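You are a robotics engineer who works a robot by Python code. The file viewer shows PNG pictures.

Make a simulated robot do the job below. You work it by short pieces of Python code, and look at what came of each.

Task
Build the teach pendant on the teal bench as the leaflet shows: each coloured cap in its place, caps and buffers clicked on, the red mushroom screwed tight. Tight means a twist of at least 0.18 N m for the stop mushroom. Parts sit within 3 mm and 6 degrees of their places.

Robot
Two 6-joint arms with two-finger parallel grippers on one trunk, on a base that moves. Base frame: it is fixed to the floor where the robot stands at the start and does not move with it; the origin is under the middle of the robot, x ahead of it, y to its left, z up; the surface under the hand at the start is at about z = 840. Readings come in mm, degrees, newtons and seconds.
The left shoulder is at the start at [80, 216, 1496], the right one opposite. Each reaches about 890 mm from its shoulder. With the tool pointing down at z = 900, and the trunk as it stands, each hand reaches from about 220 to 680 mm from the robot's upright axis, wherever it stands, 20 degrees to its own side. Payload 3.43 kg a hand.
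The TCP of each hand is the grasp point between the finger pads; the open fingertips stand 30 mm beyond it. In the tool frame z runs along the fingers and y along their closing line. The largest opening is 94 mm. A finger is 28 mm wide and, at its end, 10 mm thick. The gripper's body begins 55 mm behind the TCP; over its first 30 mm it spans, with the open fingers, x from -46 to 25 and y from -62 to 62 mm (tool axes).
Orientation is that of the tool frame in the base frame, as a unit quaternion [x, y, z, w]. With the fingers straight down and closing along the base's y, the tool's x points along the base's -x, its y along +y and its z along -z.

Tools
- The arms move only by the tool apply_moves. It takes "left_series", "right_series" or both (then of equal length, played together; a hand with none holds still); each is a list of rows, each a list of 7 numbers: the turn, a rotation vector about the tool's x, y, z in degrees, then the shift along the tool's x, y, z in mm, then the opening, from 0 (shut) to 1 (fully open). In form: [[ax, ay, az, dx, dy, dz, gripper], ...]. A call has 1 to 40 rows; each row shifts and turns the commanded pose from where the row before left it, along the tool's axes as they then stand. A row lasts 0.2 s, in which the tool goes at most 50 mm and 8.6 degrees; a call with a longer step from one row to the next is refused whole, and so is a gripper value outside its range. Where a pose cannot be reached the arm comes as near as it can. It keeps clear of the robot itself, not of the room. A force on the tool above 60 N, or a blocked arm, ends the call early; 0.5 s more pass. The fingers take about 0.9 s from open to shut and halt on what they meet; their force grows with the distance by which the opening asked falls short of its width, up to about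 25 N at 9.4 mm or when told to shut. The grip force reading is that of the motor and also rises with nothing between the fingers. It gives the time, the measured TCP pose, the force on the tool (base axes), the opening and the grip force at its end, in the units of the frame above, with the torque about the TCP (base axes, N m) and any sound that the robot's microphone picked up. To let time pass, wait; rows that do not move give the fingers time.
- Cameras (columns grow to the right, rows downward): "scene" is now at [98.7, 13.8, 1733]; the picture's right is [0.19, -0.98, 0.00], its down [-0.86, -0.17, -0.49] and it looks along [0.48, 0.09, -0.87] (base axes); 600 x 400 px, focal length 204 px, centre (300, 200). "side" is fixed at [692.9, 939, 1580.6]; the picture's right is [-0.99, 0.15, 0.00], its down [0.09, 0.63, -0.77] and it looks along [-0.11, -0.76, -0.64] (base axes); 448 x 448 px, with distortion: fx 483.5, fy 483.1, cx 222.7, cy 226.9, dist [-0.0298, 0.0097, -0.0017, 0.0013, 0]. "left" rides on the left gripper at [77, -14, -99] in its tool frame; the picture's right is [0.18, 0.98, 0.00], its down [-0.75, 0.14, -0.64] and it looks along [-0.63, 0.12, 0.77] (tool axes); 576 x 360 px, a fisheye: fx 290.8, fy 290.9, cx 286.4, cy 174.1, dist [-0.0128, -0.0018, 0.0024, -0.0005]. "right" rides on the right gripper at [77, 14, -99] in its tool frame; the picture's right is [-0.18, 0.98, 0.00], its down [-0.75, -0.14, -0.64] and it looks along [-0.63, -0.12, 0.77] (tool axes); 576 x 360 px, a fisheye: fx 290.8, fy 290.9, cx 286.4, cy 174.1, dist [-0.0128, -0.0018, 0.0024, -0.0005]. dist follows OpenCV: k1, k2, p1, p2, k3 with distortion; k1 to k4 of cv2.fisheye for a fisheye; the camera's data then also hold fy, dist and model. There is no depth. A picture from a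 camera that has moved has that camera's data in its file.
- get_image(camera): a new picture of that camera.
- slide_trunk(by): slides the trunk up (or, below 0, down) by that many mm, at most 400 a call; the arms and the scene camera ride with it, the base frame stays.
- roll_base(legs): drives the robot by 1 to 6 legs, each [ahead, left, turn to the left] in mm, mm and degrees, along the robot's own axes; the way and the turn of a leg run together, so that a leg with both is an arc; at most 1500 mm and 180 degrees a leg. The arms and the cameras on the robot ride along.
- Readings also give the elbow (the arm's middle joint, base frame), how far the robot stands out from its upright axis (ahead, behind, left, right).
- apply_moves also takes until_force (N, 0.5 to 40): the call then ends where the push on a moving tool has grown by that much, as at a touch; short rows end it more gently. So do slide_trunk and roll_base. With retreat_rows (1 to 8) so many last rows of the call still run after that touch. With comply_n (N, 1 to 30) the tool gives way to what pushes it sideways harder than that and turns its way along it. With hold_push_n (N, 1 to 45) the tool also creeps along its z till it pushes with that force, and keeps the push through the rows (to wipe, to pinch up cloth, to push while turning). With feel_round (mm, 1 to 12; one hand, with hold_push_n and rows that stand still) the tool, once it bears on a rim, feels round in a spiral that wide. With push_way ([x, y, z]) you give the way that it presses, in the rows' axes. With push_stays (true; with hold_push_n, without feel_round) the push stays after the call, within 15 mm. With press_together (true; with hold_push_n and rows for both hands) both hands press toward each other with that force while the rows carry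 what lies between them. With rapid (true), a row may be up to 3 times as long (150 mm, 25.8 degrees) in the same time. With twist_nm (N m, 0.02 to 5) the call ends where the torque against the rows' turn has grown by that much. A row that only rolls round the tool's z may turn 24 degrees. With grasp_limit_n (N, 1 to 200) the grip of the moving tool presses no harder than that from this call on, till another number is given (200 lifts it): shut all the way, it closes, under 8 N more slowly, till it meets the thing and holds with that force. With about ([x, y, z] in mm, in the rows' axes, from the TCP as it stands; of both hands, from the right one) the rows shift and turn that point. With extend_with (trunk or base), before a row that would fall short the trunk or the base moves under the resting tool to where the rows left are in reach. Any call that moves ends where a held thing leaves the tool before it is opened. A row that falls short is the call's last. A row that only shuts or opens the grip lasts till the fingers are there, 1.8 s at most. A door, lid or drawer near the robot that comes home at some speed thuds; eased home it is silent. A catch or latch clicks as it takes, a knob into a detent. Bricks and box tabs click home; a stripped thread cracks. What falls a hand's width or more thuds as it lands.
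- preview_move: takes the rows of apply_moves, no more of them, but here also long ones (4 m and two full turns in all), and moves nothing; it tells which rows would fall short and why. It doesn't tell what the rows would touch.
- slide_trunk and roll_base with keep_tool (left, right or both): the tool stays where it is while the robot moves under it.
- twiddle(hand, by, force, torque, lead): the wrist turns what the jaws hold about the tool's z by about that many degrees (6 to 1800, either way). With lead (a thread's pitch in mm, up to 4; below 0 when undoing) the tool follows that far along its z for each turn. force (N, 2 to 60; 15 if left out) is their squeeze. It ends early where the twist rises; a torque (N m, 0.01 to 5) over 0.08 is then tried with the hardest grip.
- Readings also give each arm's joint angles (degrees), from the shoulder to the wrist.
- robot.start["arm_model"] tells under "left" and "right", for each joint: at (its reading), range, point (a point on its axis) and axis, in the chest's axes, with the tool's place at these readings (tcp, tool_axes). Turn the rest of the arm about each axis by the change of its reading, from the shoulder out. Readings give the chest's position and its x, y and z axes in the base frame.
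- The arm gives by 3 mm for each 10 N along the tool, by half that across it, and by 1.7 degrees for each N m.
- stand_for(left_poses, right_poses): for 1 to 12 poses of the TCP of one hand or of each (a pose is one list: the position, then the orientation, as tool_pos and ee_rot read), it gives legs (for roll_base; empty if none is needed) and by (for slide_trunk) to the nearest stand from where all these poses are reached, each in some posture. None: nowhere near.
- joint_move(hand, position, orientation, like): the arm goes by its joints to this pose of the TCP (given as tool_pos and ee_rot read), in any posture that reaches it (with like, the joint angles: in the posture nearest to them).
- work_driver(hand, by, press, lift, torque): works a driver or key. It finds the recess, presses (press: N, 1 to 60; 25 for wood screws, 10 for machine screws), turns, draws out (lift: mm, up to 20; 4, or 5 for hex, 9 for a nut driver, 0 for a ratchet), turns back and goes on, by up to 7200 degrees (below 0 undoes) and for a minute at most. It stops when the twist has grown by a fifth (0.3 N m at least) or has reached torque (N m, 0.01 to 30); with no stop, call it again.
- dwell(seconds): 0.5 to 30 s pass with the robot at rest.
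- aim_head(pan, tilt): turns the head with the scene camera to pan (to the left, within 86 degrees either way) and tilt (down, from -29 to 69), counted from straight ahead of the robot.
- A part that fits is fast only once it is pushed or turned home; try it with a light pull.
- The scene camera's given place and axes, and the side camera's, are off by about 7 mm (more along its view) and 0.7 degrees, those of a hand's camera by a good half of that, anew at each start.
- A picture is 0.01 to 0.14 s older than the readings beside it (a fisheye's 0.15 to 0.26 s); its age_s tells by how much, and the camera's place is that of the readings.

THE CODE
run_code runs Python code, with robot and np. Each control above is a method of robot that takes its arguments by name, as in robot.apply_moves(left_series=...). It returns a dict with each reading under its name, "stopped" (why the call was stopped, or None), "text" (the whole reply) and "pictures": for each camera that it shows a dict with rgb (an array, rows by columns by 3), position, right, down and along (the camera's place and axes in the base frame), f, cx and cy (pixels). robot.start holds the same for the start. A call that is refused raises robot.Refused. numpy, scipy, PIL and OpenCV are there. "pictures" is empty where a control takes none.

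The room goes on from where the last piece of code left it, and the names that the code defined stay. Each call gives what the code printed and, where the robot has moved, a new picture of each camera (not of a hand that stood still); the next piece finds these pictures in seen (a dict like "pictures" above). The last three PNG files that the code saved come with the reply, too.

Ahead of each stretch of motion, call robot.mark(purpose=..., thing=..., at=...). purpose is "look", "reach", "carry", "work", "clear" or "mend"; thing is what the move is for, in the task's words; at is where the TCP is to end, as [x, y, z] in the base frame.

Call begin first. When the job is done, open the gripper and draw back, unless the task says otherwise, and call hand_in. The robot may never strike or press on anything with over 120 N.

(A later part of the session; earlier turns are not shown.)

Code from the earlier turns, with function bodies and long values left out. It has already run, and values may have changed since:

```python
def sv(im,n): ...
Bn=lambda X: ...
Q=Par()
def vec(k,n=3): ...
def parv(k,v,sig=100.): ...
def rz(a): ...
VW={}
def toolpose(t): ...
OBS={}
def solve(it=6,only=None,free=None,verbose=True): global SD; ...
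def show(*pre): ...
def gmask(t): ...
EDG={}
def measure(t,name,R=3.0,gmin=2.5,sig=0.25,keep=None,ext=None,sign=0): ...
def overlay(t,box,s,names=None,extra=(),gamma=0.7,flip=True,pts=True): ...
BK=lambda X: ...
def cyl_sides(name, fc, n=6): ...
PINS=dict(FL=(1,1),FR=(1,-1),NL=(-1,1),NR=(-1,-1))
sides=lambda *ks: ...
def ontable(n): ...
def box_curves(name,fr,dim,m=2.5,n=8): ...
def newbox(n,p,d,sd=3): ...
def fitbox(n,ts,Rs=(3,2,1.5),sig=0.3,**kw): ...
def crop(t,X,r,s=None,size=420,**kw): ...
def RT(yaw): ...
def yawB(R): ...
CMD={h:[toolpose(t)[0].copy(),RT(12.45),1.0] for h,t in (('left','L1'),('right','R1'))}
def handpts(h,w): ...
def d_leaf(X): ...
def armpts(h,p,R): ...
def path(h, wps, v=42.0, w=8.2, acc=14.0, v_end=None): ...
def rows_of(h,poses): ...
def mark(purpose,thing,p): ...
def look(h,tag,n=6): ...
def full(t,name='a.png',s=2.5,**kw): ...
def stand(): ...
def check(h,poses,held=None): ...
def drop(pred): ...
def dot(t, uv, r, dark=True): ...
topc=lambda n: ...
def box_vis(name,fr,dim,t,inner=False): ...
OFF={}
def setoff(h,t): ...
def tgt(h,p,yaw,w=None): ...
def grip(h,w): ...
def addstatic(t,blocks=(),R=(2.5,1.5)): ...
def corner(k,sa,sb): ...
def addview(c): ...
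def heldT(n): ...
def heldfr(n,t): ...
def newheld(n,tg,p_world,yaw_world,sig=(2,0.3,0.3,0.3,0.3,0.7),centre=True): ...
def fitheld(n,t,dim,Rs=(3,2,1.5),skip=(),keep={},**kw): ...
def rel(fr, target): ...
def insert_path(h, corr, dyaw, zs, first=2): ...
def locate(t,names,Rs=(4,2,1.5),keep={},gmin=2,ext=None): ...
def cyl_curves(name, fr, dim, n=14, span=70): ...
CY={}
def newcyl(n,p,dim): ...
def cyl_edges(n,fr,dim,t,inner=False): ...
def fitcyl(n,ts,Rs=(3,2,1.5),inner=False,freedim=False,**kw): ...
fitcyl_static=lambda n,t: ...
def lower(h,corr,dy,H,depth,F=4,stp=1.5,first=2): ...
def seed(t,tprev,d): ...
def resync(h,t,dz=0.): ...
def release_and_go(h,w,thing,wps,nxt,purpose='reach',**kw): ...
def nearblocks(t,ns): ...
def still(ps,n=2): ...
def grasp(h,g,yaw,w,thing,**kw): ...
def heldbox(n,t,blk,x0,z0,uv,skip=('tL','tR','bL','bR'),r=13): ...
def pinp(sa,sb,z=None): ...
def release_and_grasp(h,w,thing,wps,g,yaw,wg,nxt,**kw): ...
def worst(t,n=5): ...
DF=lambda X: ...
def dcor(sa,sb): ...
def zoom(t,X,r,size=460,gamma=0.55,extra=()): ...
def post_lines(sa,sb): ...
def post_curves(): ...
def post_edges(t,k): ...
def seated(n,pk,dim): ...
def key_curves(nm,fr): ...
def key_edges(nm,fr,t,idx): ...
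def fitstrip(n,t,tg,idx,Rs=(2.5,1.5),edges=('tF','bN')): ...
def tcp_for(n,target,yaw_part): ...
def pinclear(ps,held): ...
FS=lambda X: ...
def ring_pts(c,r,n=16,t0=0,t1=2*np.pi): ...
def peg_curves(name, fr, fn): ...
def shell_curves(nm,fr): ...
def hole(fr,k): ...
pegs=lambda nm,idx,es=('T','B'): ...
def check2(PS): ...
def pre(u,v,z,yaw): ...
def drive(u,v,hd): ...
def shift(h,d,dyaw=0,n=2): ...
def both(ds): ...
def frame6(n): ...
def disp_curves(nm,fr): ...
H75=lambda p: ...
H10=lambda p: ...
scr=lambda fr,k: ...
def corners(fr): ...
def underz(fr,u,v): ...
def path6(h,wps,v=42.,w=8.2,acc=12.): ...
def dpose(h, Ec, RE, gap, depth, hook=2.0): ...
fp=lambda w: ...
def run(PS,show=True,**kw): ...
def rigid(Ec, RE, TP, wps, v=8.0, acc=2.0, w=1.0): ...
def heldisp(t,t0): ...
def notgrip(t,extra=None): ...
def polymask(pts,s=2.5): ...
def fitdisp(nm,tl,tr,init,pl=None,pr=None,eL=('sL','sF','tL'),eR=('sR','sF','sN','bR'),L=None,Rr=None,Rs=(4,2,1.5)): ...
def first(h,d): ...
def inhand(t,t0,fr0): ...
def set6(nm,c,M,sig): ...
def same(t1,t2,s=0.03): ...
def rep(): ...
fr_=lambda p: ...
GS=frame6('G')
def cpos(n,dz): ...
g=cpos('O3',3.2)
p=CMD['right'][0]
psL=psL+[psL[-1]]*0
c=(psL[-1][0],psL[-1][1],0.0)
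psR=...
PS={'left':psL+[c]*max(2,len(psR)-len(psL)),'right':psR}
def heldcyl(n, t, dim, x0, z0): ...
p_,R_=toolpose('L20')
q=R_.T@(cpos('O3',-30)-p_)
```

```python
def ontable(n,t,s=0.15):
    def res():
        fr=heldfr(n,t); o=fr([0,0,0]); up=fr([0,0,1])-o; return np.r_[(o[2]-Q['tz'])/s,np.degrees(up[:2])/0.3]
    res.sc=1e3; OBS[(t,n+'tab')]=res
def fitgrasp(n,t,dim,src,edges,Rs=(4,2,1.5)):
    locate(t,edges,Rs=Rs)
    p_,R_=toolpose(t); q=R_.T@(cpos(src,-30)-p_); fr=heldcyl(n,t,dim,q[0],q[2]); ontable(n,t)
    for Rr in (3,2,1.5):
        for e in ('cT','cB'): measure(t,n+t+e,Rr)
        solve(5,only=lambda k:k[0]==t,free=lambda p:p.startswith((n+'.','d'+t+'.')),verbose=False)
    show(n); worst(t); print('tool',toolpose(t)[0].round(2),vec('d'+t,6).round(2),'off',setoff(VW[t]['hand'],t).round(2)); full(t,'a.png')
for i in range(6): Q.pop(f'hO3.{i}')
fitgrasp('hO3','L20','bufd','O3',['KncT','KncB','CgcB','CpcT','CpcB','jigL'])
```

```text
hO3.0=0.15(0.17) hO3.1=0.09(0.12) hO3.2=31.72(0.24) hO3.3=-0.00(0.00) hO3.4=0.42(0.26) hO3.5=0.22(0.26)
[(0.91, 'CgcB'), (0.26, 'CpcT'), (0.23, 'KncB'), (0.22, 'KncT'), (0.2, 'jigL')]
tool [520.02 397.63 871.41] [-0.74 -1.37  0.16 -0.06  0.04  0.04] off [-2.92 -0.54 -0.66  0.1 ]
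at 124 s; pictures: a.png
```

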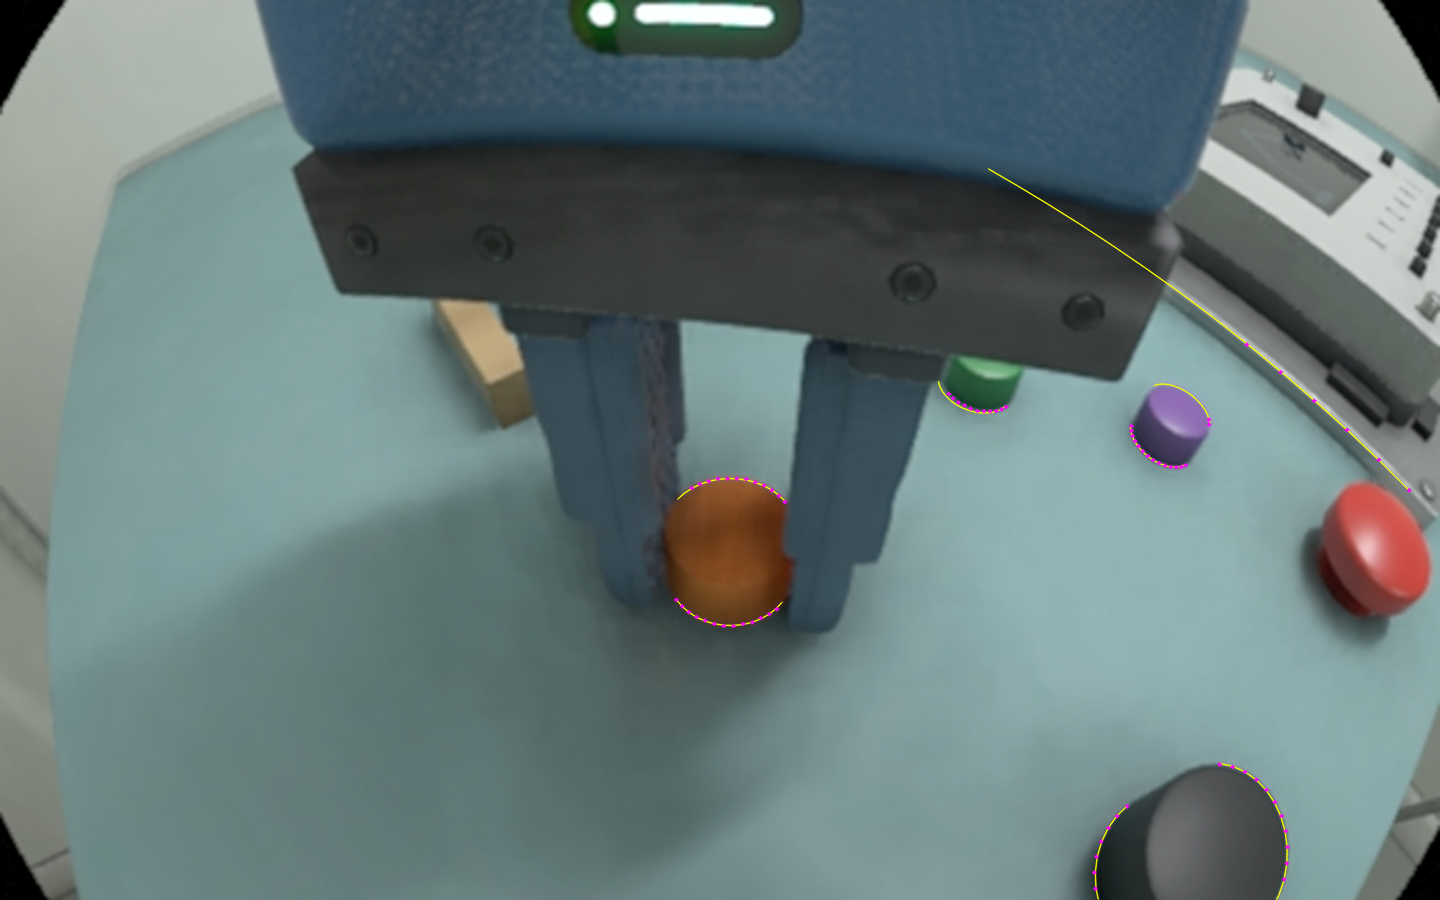

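```python
Ginv=lambda X:(np.asarray(X)-vec('G',3))@(rz(Q['G.3']))
for k,(sa,sb) in PINS.items():
    q=Ginv(pinp(sa,sb)); parv('q'+k,q[:2],0.4)
    peg_curves('q'+k,GS,(lambda k:lambda:(Q[f'q{k}.0'],Q[f'q{k}.1'],3.9,Q['qh.0']))(k))
parv('qh',[892.8-Q['G.2']],0.5)
for R_ in (1.5,1.2):
    for e in ('T','S+','S-'): measure('L19','qNL'+e,R_)
    solve(4,only=lambda k:k[1].startswith('qNL'),free=lambda p:p.startswith('qNL.'),verbose=False)
show('qNL'); print(Ginv(pinp(*PINS['NL'])))
pNL=GS([*vec('qNL',2),Q['qh.0']])
def tcp_over(n,P,yaw,H):
    return np.asarray(P)+[0,0,H]-RT(yaw)@vec(n,3)
hv=tcp_over('hO3',pNL,-45,5); OFF['left']=np.array([-2.4,-0.2,0.2,0.0]); print(hv)
g=CMD['left'][0]+OFF['left'][:3]
ps=path('left',[tgt('left',g+[-2,-6,24],-45),tgt('left',[485,305,928],-45),tgt('left',hv+[8,22,7],-45),tgt('left',hv,-45)],v=44,acc=10)
print(len(ps),check('left',ps)); print(np.array([p for p,R,g_ in ps]).round(0))
mark('carry','orange buffer',hv-[0,0,12])
r=run({'left':still(ps)})
look('left','L21'); fr=heldcyl('hO3','L21','bufd',0,0)
GE=['G'+n for n in ['oL','oN','bL','bN','wN','wL']+[f'p{i}{s}' for i in range(6) for s in ('T','B')]]
full('L21','a.png',names=GE+['hO3L21cT','hO3L21cB','jigL','jigN','qFLT','qFLB','qNRT','qNRB','CpcT','CpcB','CgcT','CgcB'])
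sv(overlay('L19',(70,75,110,115),16,names=['qNLT','qNLS+','qNLS-','GhNL']),'b.png')
```

```text
qNL.0=-77.26(0.08) qNL.1=122.36(0.16)
[-77.14332447 123.01547248   7.11355814]
[430.99210986 158.98586527 929.69586929]
10 {'leaf': 257, 'wallR': 595, 'wallF': 386, 'other': 210, 'tipz': 852, 'arm': 32}
[[523. 397. 882.]
 [520. 389. 899.]
 [511. 366. 914.]
 [497. 330. 924.]
 [482. 290. 930.]
 [467. 250. 933.]
 [453. 213. 936.]
 [443. 186. 936.]
 [437. 168. 933.]
 [433. 159. 929.]]
stopped: None | t 126.9
left uvz [431.1 160.4 929.7] yaw -44.88 zax [ 0.2  -0.36] F [-0.2  0.   0. ] T [-0.01  0.06  0.  ] w 26.5 gf 25.2 q [-47.0, -19.0, 0.0, 122.7, 0.2, -103.3, 4.6]
{'left_mean force': [-0.45, -0.16, -0.44], 'right_mean force': [-0.75, -0.26, 0.54]}
at 127 s; pictures: scene, left, side, a.png, b.png
```

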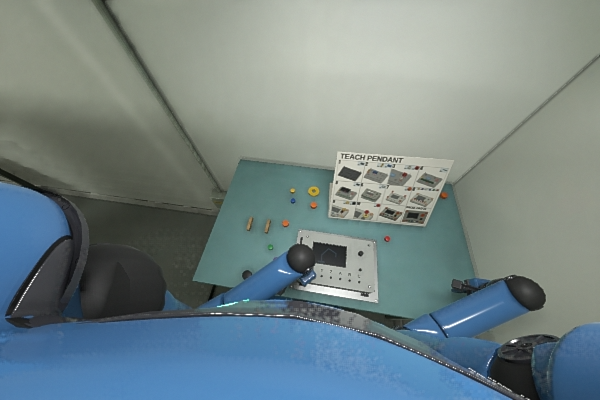

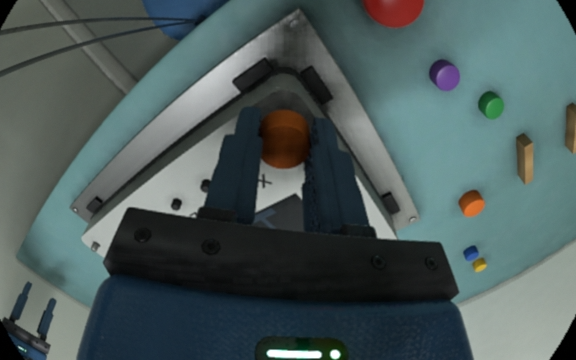

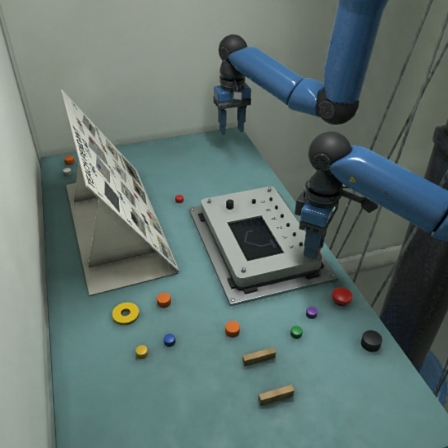

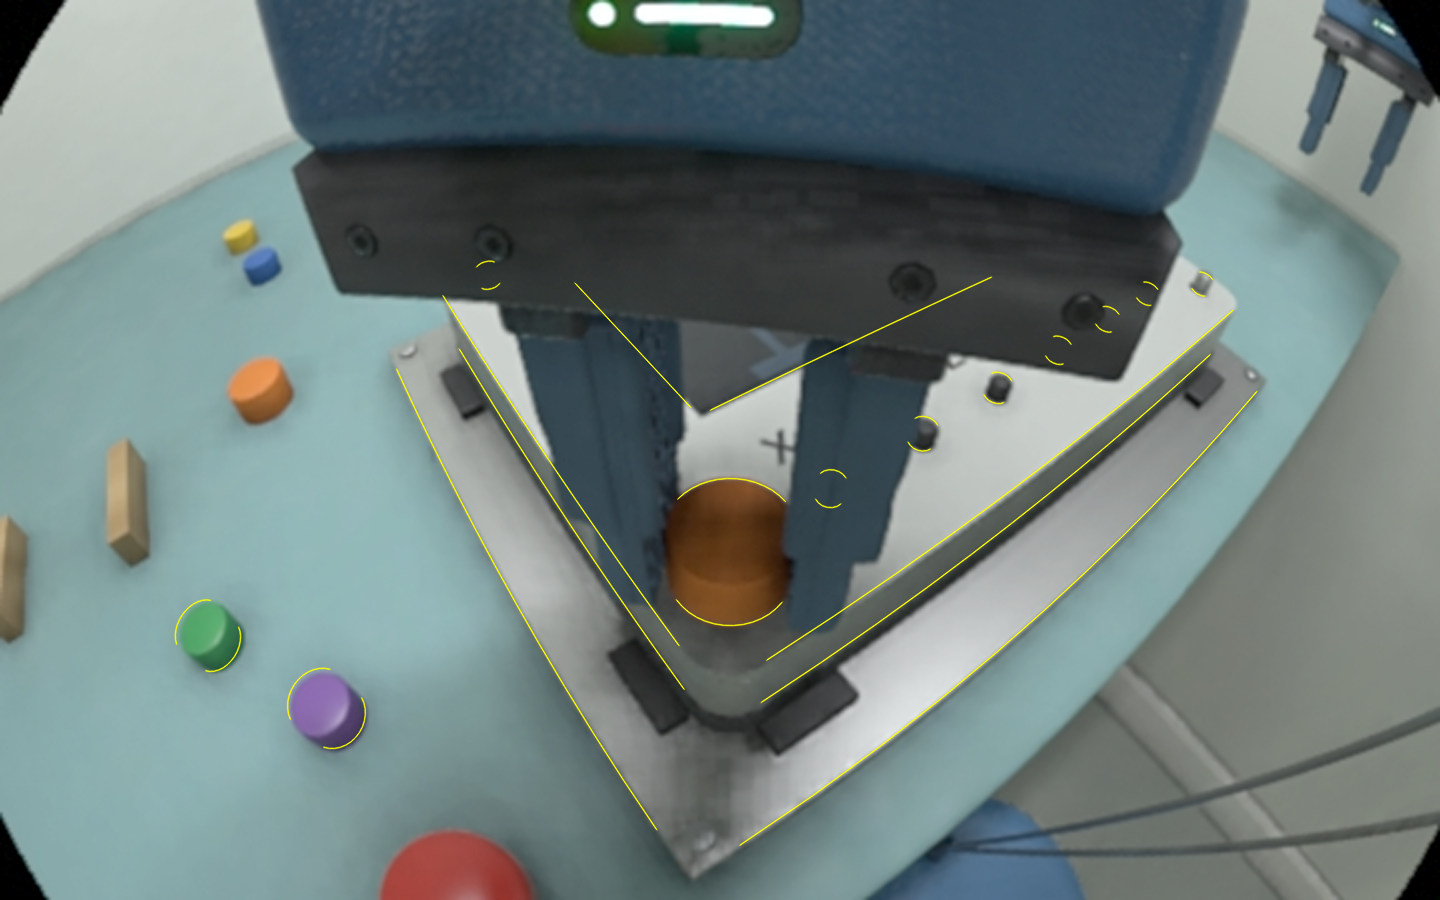

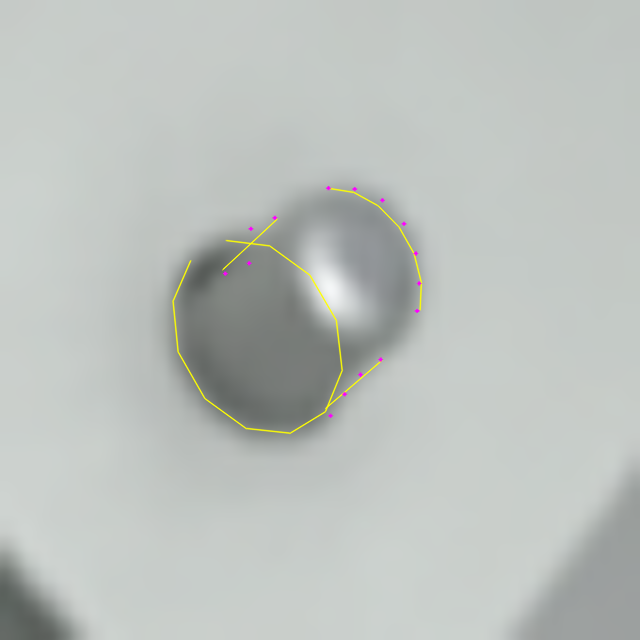

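```python
def hoverfit(n,t,dim,edges,P,keep={},Rs=(3,2,1.5)):
    locate(t,edges,Rs=Rs,keep=keep); fr=heldcyl(n,t,dim,0,0); old=vec(n,3).copy()
    for Rr in (2,1.5):
        for e in ('cT','cB'): measure(t,n+t+e,Rr)
        solve(4,only=lambda k:k[1].startswith(n),free=lambda p:p.startswith(n+'.'),verbose=False)
    o=fr([0,0,0]); up=fr([0,0,1])-o; d=o-P()
    worst(t); print('in hand',vec(n,3).round(2),'was',old.round(2),'| view',vec('d'+t,6).round(2)); print('offset',d.round(2),'tilt',np.degrees(up[:2]).round(2),'off',setoff(VW[t]['hand'],t).round(2)); full(t,'a.png'); return d
d=hoverfit('hO3','L21','bufd',['GoN','GbN','GbL','GwN','GwL','Gp1T','Gp1B','Gp2T','Gp2B','Gp2S+','Gp2S-','jigL','jigN','CpcT','CpcB'],lambda:GS([*vec('qNL',2),Q['qh.0']]))
print(heldfr('hO3','L21')([0,0,0])-pinp(*PINS['NL']))
```

```text
[(0.63, 'Gp1T'), (0.46, 'GbN'), (0.42, 'GoN'), (0.4, 'Gp1B'), (0.4, 'CpcT')]
in hand [ 0.16  0.12 31.69] was [ 0.15  0.09 31.72] | view [ 0.56  0.27  0.41  0.08  0.   -0.14]
offset [0.9 1.5 5.8] tilt [-0.31 -0.13] off [-1.61  1.44  0.98 -0.03]
[0.78083255 0.83902137 5.97066713]
at 127 s; pictures: a.png
```

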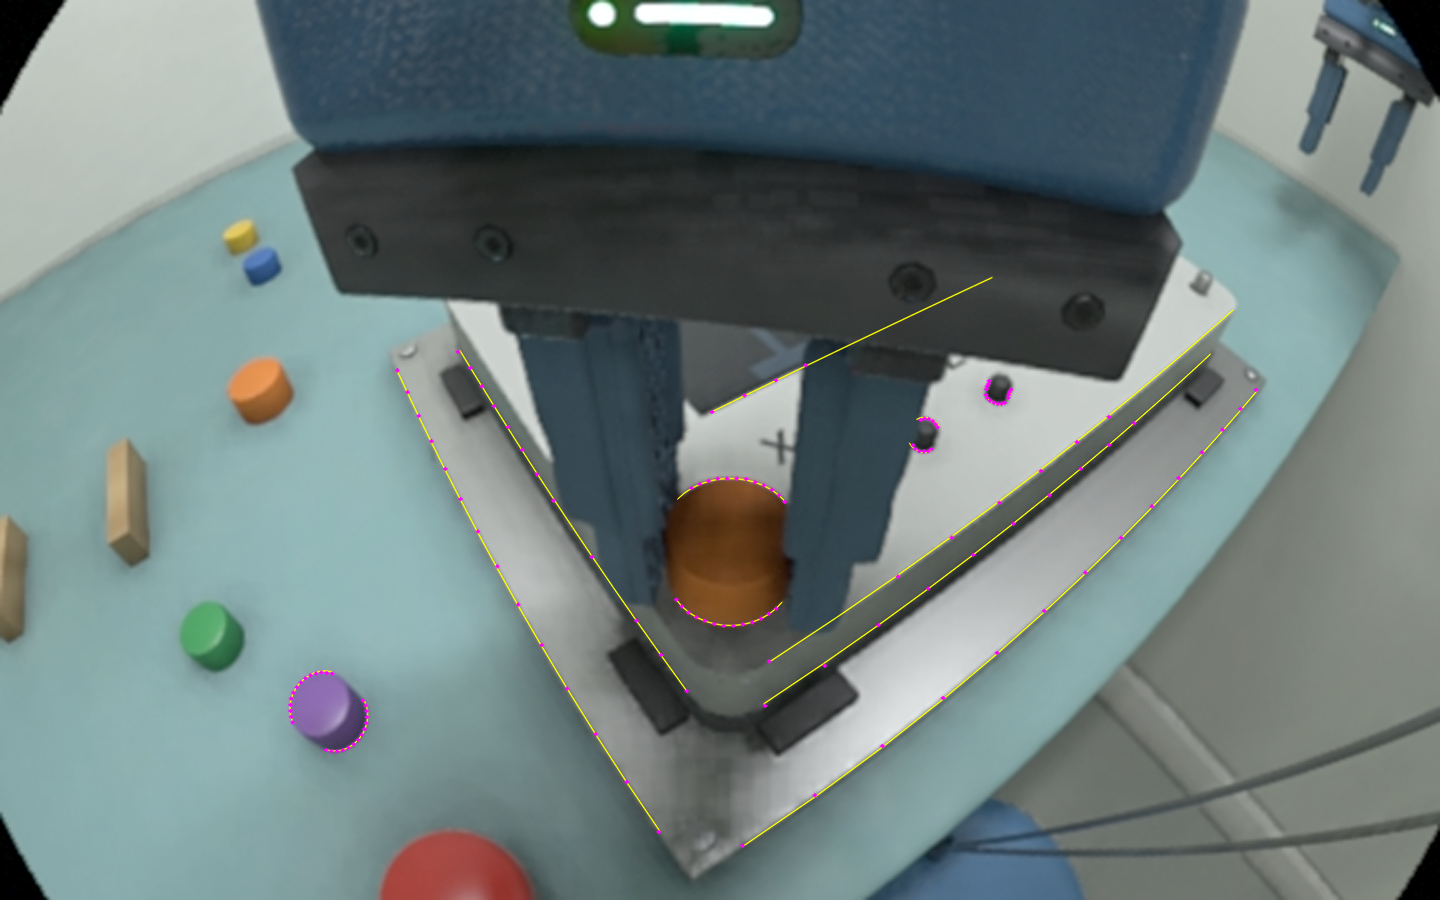

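```python
def snd(r): 
    s=[l for l in r['text'].split('\n') if any(w in l.lower() for w in ('sound','heard','click','thud','feel','felt','sank'))]; print('SOUND/FEEL',s); return s
mark('carry','orange buffer',hv-[0,0,12])
z0=toolpose('L21')[0][2]
zs=[1.5,3.2,4.8,6.2,7.6,9,10.4,11.8,13,14.2,15.4]
ps=insert_path('left',[-0.85,-1.2],0,zs,first=2)
r=run({'left':ps},until_force=4); snd(r)
```

```text
stopped: stopped in row 6 (left hand): the force on the tool changed by as much as was asked; the commanded pose now lies on the row's line, as far along as the tool got | t 128.6
left uvz [430.9 159.8 924.5] yaw -44.88 zax [ 0.2  -0.36] F [ 0.5 -0.8 -0.3] T [ 0.    0.   -0.01] w 26.5 gf 24.9 q [-47.4, -19.0, 0.0, 121.6, 0.2, -102.3, 5.0]
SOUND/FEEL []
at 129 s; pictures: scene, left, side
```

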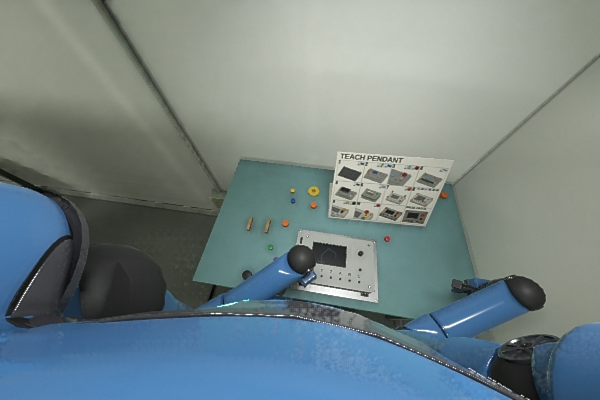

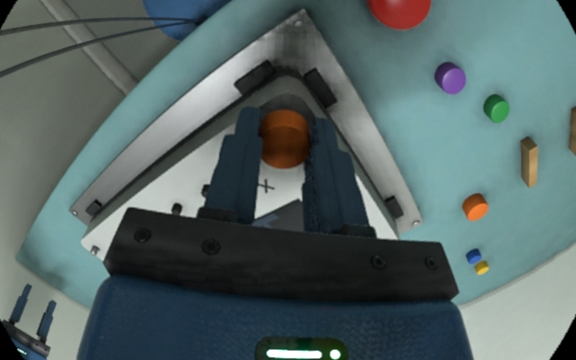

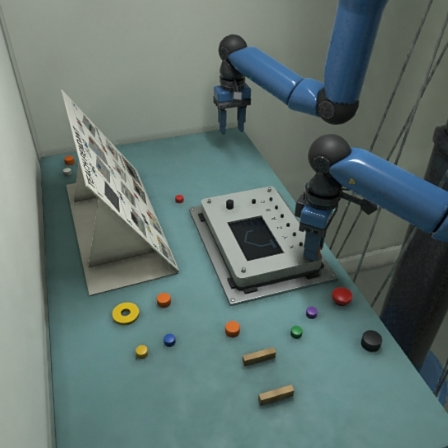

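```python
look('left','L22')
eNL=['GoN','GbN','GbL','GwN','GwL','Gp2T','Gp2B','Gp2S+','Gp2S-','jigL','jigN','CpcT','CpcB']
d=hoverfit('hO3','L22','bufd',eNL,lambda:GS([*vec('qNL',2),Q['qh.0']]))
print(heldfr('hO3','L22')([0,0,0])-pinp(*PINS['NL']))
print(r['text'][:400])
```

```text
[(0.45, 'GoN'), (0.4, 'GbL'), (0.35, 'jigN'), (0.29, 'Gp2B'), (0.27, 'CpcT')]
in hand [ 0.18  0.13 31.66] was [ 0.16  0.12 31.69] | view [ 0.47 -0.72  0.5   0.05  0.   -0.14]
offset [ 0.   -0.35  0.33] tilt [-0.28 -0.09] off [ 0.04 -1.    0.47 -0.03]
[-0.11432811 -1.00956319  0.50174163]
time_s: 128.6
left_tool_pos: [398.6, 228.7, 924.5]
left_ee_rot: [0.304, 0.953, -0.002, 0.003]
left_contact_force: [0.6, -0.7, -0.3]
left_wrist_torque: [0.0, 0.0, -0.01]
left_grip_width: 26.5
left_grip_force: 24.9
left_joint angles: [-47.4, -19.0, 0.0, 121.6, 0.2, -102.3, 5.0]
left_elbow: [153.9, 435.9, 1096.0]
right_tool_pos: [488.5, -296.9, 930.9]
right_ee_rot: [0.645, 0.764, 0.0, 0.0]
right_cont
at 129 s; pictures: a.png
```

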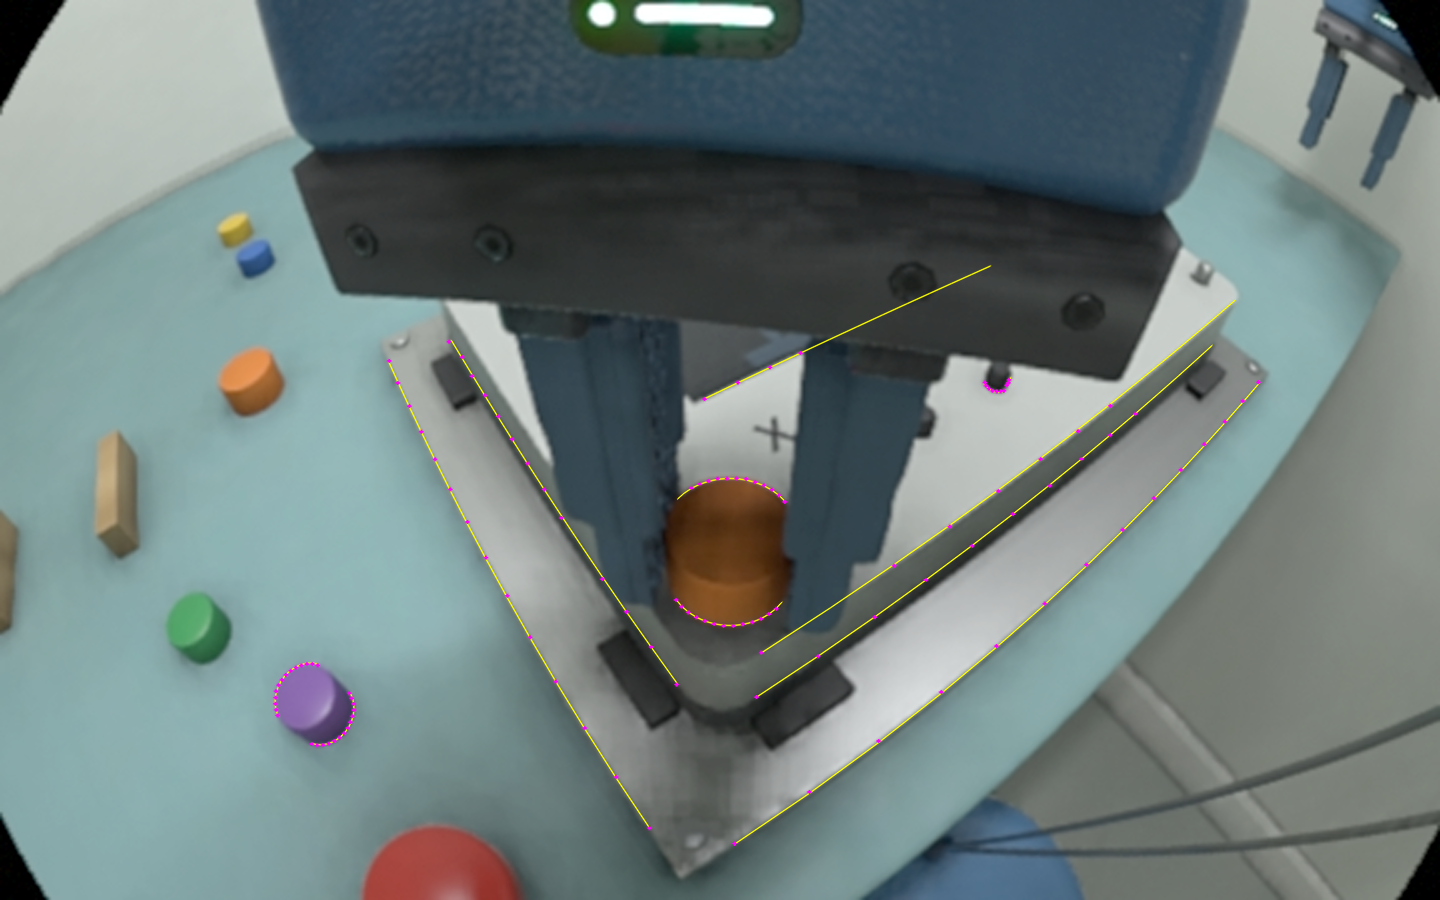

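```python
mark('work','orange buffer',hv-[0,0,12])
r=run({'left':[tuple(CMD['left'])]*3},hold_push_n=20,feel_round=2); snd(r)
print(r['text'][:500])
look('left','L23')
d=hoverfit('hO3','L23','bufd',eNL,lambda:GS([*vec('qNL',2),0]))
print(heldfr('hO3','L23')([0,0,0])-pinp(*PINS['NL']))
```

```text
stopped: stopped in row 3 (left hand): it sank and bears again, or is held from two sides; the commanded pose is now the measured one | t 131.1
left uvz [431.  159.9 915.9] yaw -44.88 zax [0.15 0.05] F [-1.9  0.3  0.9] T [-0.03  0.06  0.01] w 26.5 gf 24.8 q [-47.5, -19.1, 0.0, 120.3, -0.1, -101.1, 5.0]
{'left_mean force': [-0.28, 1.73, 7.9], 'right_mean force': [-0.13, -0.04, -0.13], 'the left tool went since the first touch': [0.2, 0.6, -0.9], 'heard': 'snap'}
SOUND/FEEL ['heard: snap', 'stopped in row 3 (left hand): it sank and bears again, or is held from two sides; the commanded pose is now the measured one']
time_s: 131.1
left_tool_pos: [398.7, 228.8, 915.9]
left_ee_rot: [0.304, 0.953, 0.001, 0.001]
left_contact_force: [-1.9, 0.0, 0.9]
left_mean force: [-0.28, 1.73, 7.9]
left_wrist_torque: [-0.04, 0.05, 0.01]
left_grip_width: 26.5
left_grip_force: 24.8
left_joint angles: [-47.5, -19.1, 0.0, 120.3, -0.1, -101.1, 5.0]
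left_elbow: [153.9, 435.9, 1096.0]
right_tool_pos: [488.5, -297.0, 930.9]
right_ee_rot: [0.645, 0.764, 0.0, 0.0]
right_contact_force: [-0.2, 0.9, -0.6]
right_mean force: [-0.13, -0.04, -
[(0.55, 'GbL'), (0.36, 'GoN'), (0.35, 'jigL'), (0.35, 'hO3L23cB'), (0.34, 'GbN')]
in hand [ 0.15  0.14 31.65] was [ 0.18  0.13 31.66] | view [ 0.3  -0.47  1.09 -0.01  0.02 -0.08]
offset [ 0.19  0.32 -0.25] tilt [-0.28 -0.41] off [ 0.08 -0.57  1.37  0.01]
[ 0.07504234 -0.33008276 -7.18752021]
at 131 s; pictures: scene, left, side, a.png
```

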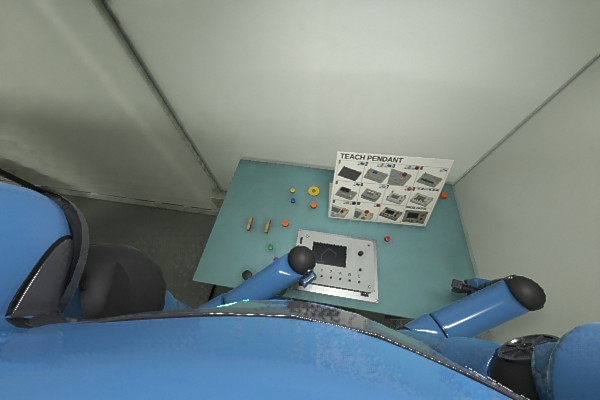

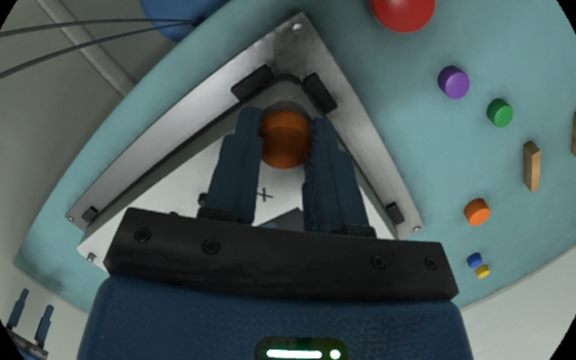

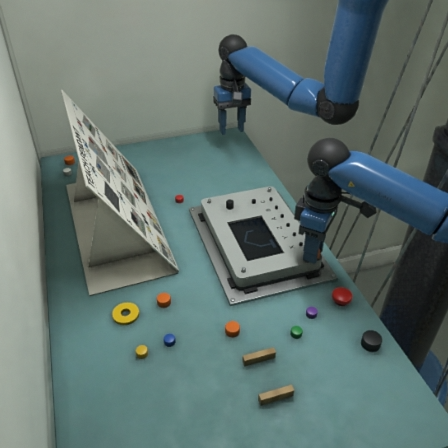

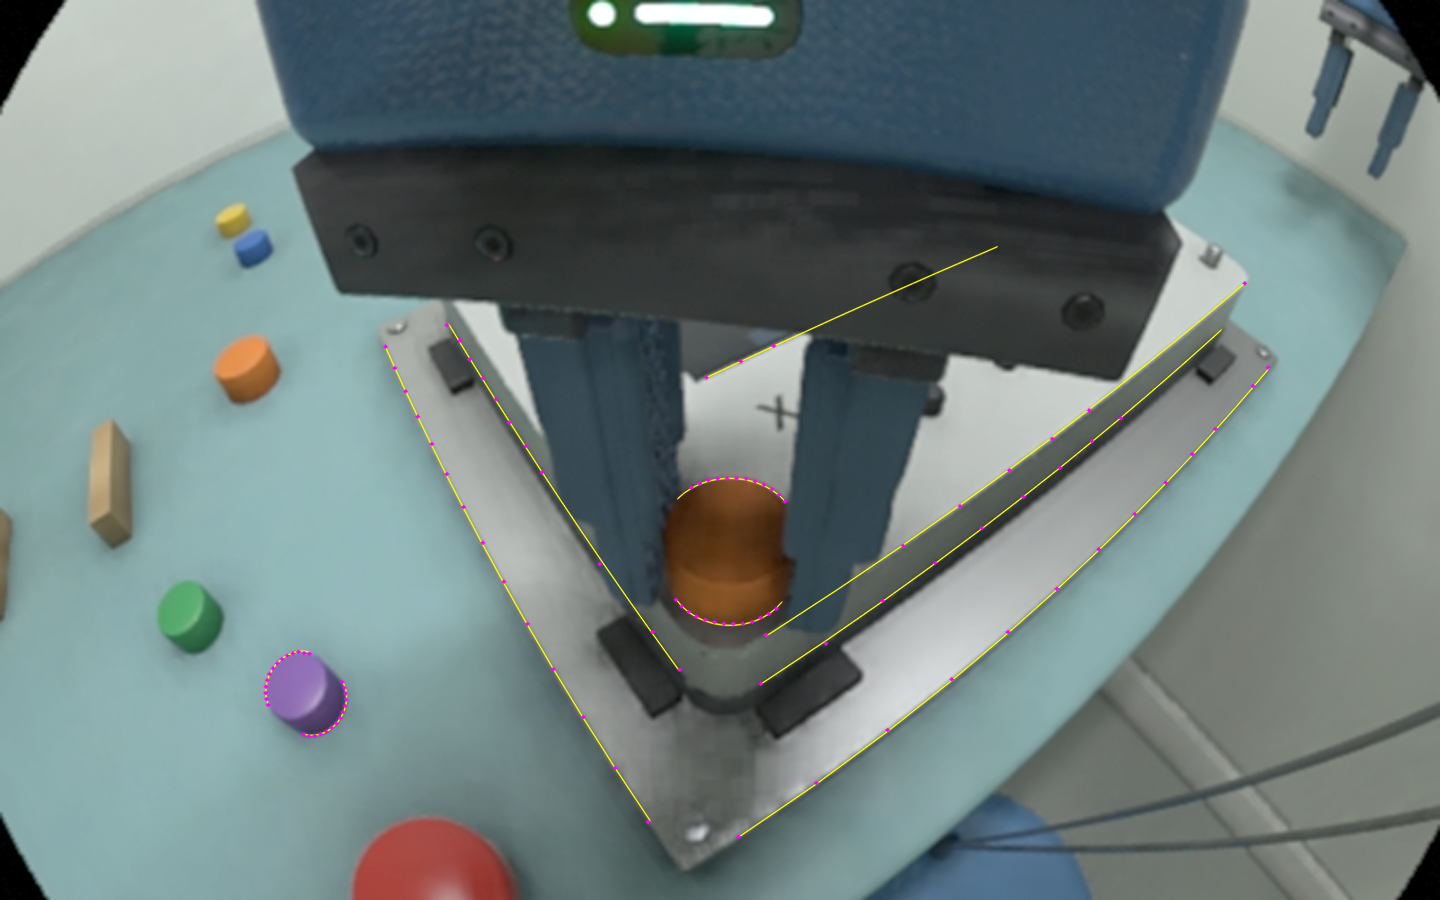

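```python
def pull(h,thing,dz=1.5):
    mark('work',thing,CMD[h][0]+[0,0,dz])
    r=run({h:still(shift(h,[0,0,dz],0,1),3)},show=False); F=Bn(r[h+'_mean force']); print('pull',F.round(1),r['stopped'],r.get('heard')); return F
F=pull('left','orange buffer')
```

```text
pull [-0.5 -0.6 -2.2] None None
at 132 s; pictures: scene, side
```

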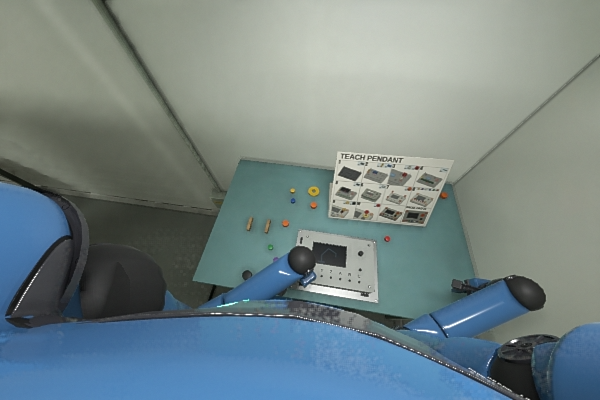

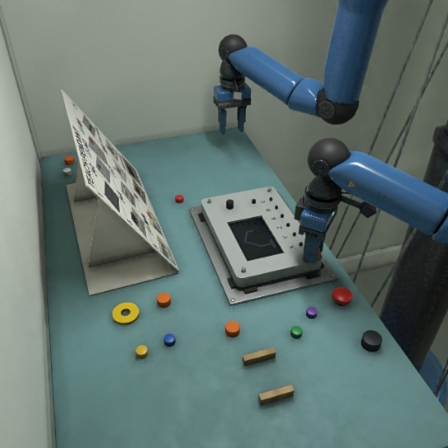

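```python
for n in ('O2','Cg'):
    for k in [k for k in OBS if k[1].startswith(n+'c')]: OBS.pop(k); EDG.pop(k,None)
    old=vec(n,2).copy(); fitcyl(n,['L21','L22','L23']+(['L16','L19'] if n=='Cg' else [])); print(n,old.round(2),vec(n,2).round(2))
OFF['left']=np.array([0,-0.5,1.0,0.])
p=CMD['left'][0]+OFF['left'][:3]; g=cpos('O2',3.2)
r=release_and_grasp('left',38,'orange buffer',[tgt('left',p+[0,0,14],-45,39),tgt('left',p+[30,22,24],-45,42),tgt('left',[605,245,922],-45,44)],g,-45,44,'orange buffer',v=42,acc=9)
look('left','L24')
p_,R_=toolpose('L24')
full('L24','a.png',names=['jigL','jigF','GoL','GbL','GoF','qFLT','qFLB','CgcT','CgcB','CpcT','CpcB','O1cT','O1cB','CbcT','CbcB','CycT','CycB','RgcT','RgcB','O2cT','O2cB'])
```

```text
O2 [640.8 263.1] [643.13 263.16]
Cg [529.66 306.4 ] [529.68 305.13]
11 {'leaf': 151, 'wallR': 595, 'wallF': 265, 'other': 210, 'tipz': 842, 'arm': 30}
stopped: None | t 136.5
left uvz [642.7 262.5 873.1] yaw -45.03 zax [0.05 0.1 ] F [-0.1  0.3  1.3] T [-0.02  0.01 -0.03] w 26.6 gf 25.3 q [-9.6, 2.6, 0.0, 91.9, -0.2, -94.5, -32.9]
{'left_mean force': [0.43, -0.06, 1.68], 'right_mean force': [-0.23, 0.21, -0.24]}
at 137 s; pictures: scene, left, side, a.png
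```

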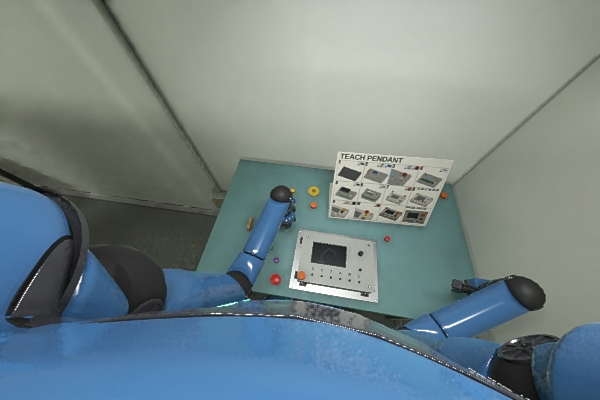

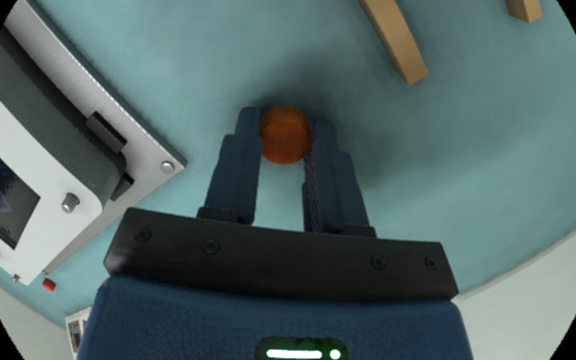

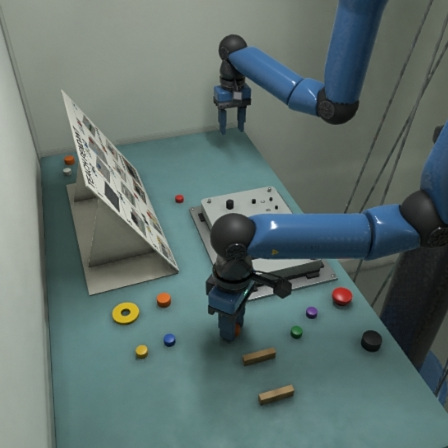

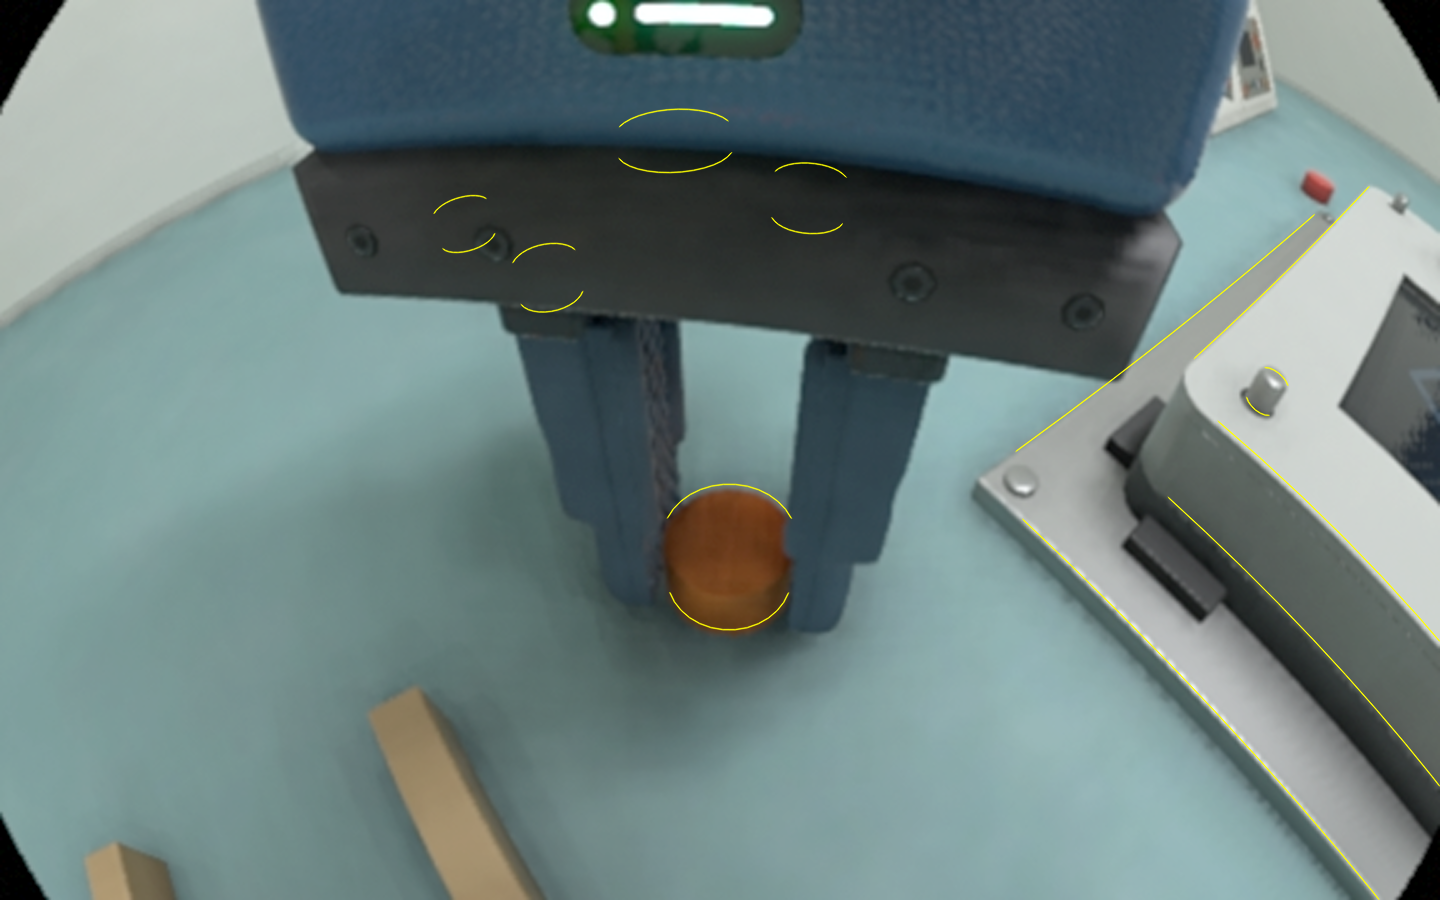

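```python
fitgrasp('hO2','L24','bufd','O2',['jigL','jigF','GoL','GbL','GoF','GwL','GwF'])
def fitpin(k,ts):
    for R_ in (1.5,1.2):
        for t in ts:
            for e in ('T','S+','S-'): measure(t,'q'+k+e,R_,keep=(lambda i:i>=1) if e!='T' else None)
        solve(4,only=lambda kk:kk[1].startswith('q'+k),free=lambda p:p.startswith('q'+k+'.'),verbose=False)
    show('q'+k); print('from back shell model',Ginv(pinp(*PINS[k])).round(2))
fitpin('FL',['L24'])
def pinP(k): return lambda:0.5*(GS([*vec('q'+k,2),Q['qh.0']])+pinp(*PINS[k]))
hv=tcp_over('hO2',pinP('FL')(),-45,4.5); print(hv)
g=CMD['left'][0]+OFF['left'][:3]
ps=path('left',[tgt('left',g+[-2,-4,26],-45),tgt('left',[618,222,928],-45),tgt('left',hv+[9,16,6],-45),tgt('left',hv,-45)],v=36,acc=9)
print(len(ps),check('left',ps)); print(np.array([p for p,R,g_ in ps]).round(0))
mark('carry','orange buffer',hv-[0,0,12])
r=run({'left':still(ps)})
look('left','L25')
d=hoverfit('hO2','L25','bufd',['jigL','jigF','GoL','GbL','GwL','GwF','GwN','GoF'],pinP('FL'))
```

```text
hO2.0=0.91(0.16) hO2.1=0.03(0.12) hO2.2=34.51(0.23) hO2.3=-0.00(0.00) hO2.4=-0.11(0.26) hO2.5=-0.10(0.26)
[(0.43, 'GoL'), (0.35, 'jigF'), (0.34, 'GwL'), (0.31, 'GbL'), (0.2, 'jigL')]
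tool [643.27 262.47 874.17] [ 0.17 -0.31  0.88  0.1   0.02 -0.05] off [ 0.13 -1.19  2.29 -0.08]
qFL.0=76.62(0.06) qFL.1=121.90(0.20)
from back shell model [ 76.23 122.49   7.11]
[585.26083566 158.66450034 931.885794  ]
8 {'leaf': 141, 'wallR': 595, 'wallF': 266, 'other': 305, 'tipz': 850, 'arm': 43}
[[643. 263. 880.]
 [642. 261. 894.]
 [634. 249. 912.]
 [619. 226. 925.]
 [606. 199. 933.]
 [596. 179. 936.]
 [589. 166. 933.]
 [585. 160. 930.]]
stopped: None | t 138.8
left uvz [586.1 158.5 931.5] yaw -45.03 zax [ 0.26 -0.  ] F [-0.6 -0.4  0. ] T [ 0.01 -0.    0.01] w 26.6 gf 25.0 q [-28.1, 0.2, 0.0, 104.9, -0.1, -104.9, -14.4]
{'left_mean force': [0.05, -0.29, -0.36], 'right_mean force': [0.32, 0.23, 0.52]}
[(0.8, 'jigF'), (0.52, 'GoL'), (0.36, 'GwL'), (0.3, 'jigL'), (0.23, 'GwN')]
in hand [ 0.94  0.09 34.51] was [ 0.91  0.03 34.51] | view [-0.78  0.33  0.39 -0.07 -0.03 -0.02]
offset [-0.38  0.44  4.15] tilt [-0.24  0.27] off [-0.43 -0.74  1.94 -0.1 ]
at 139 s; pictures: scene, left, side, a.png
```

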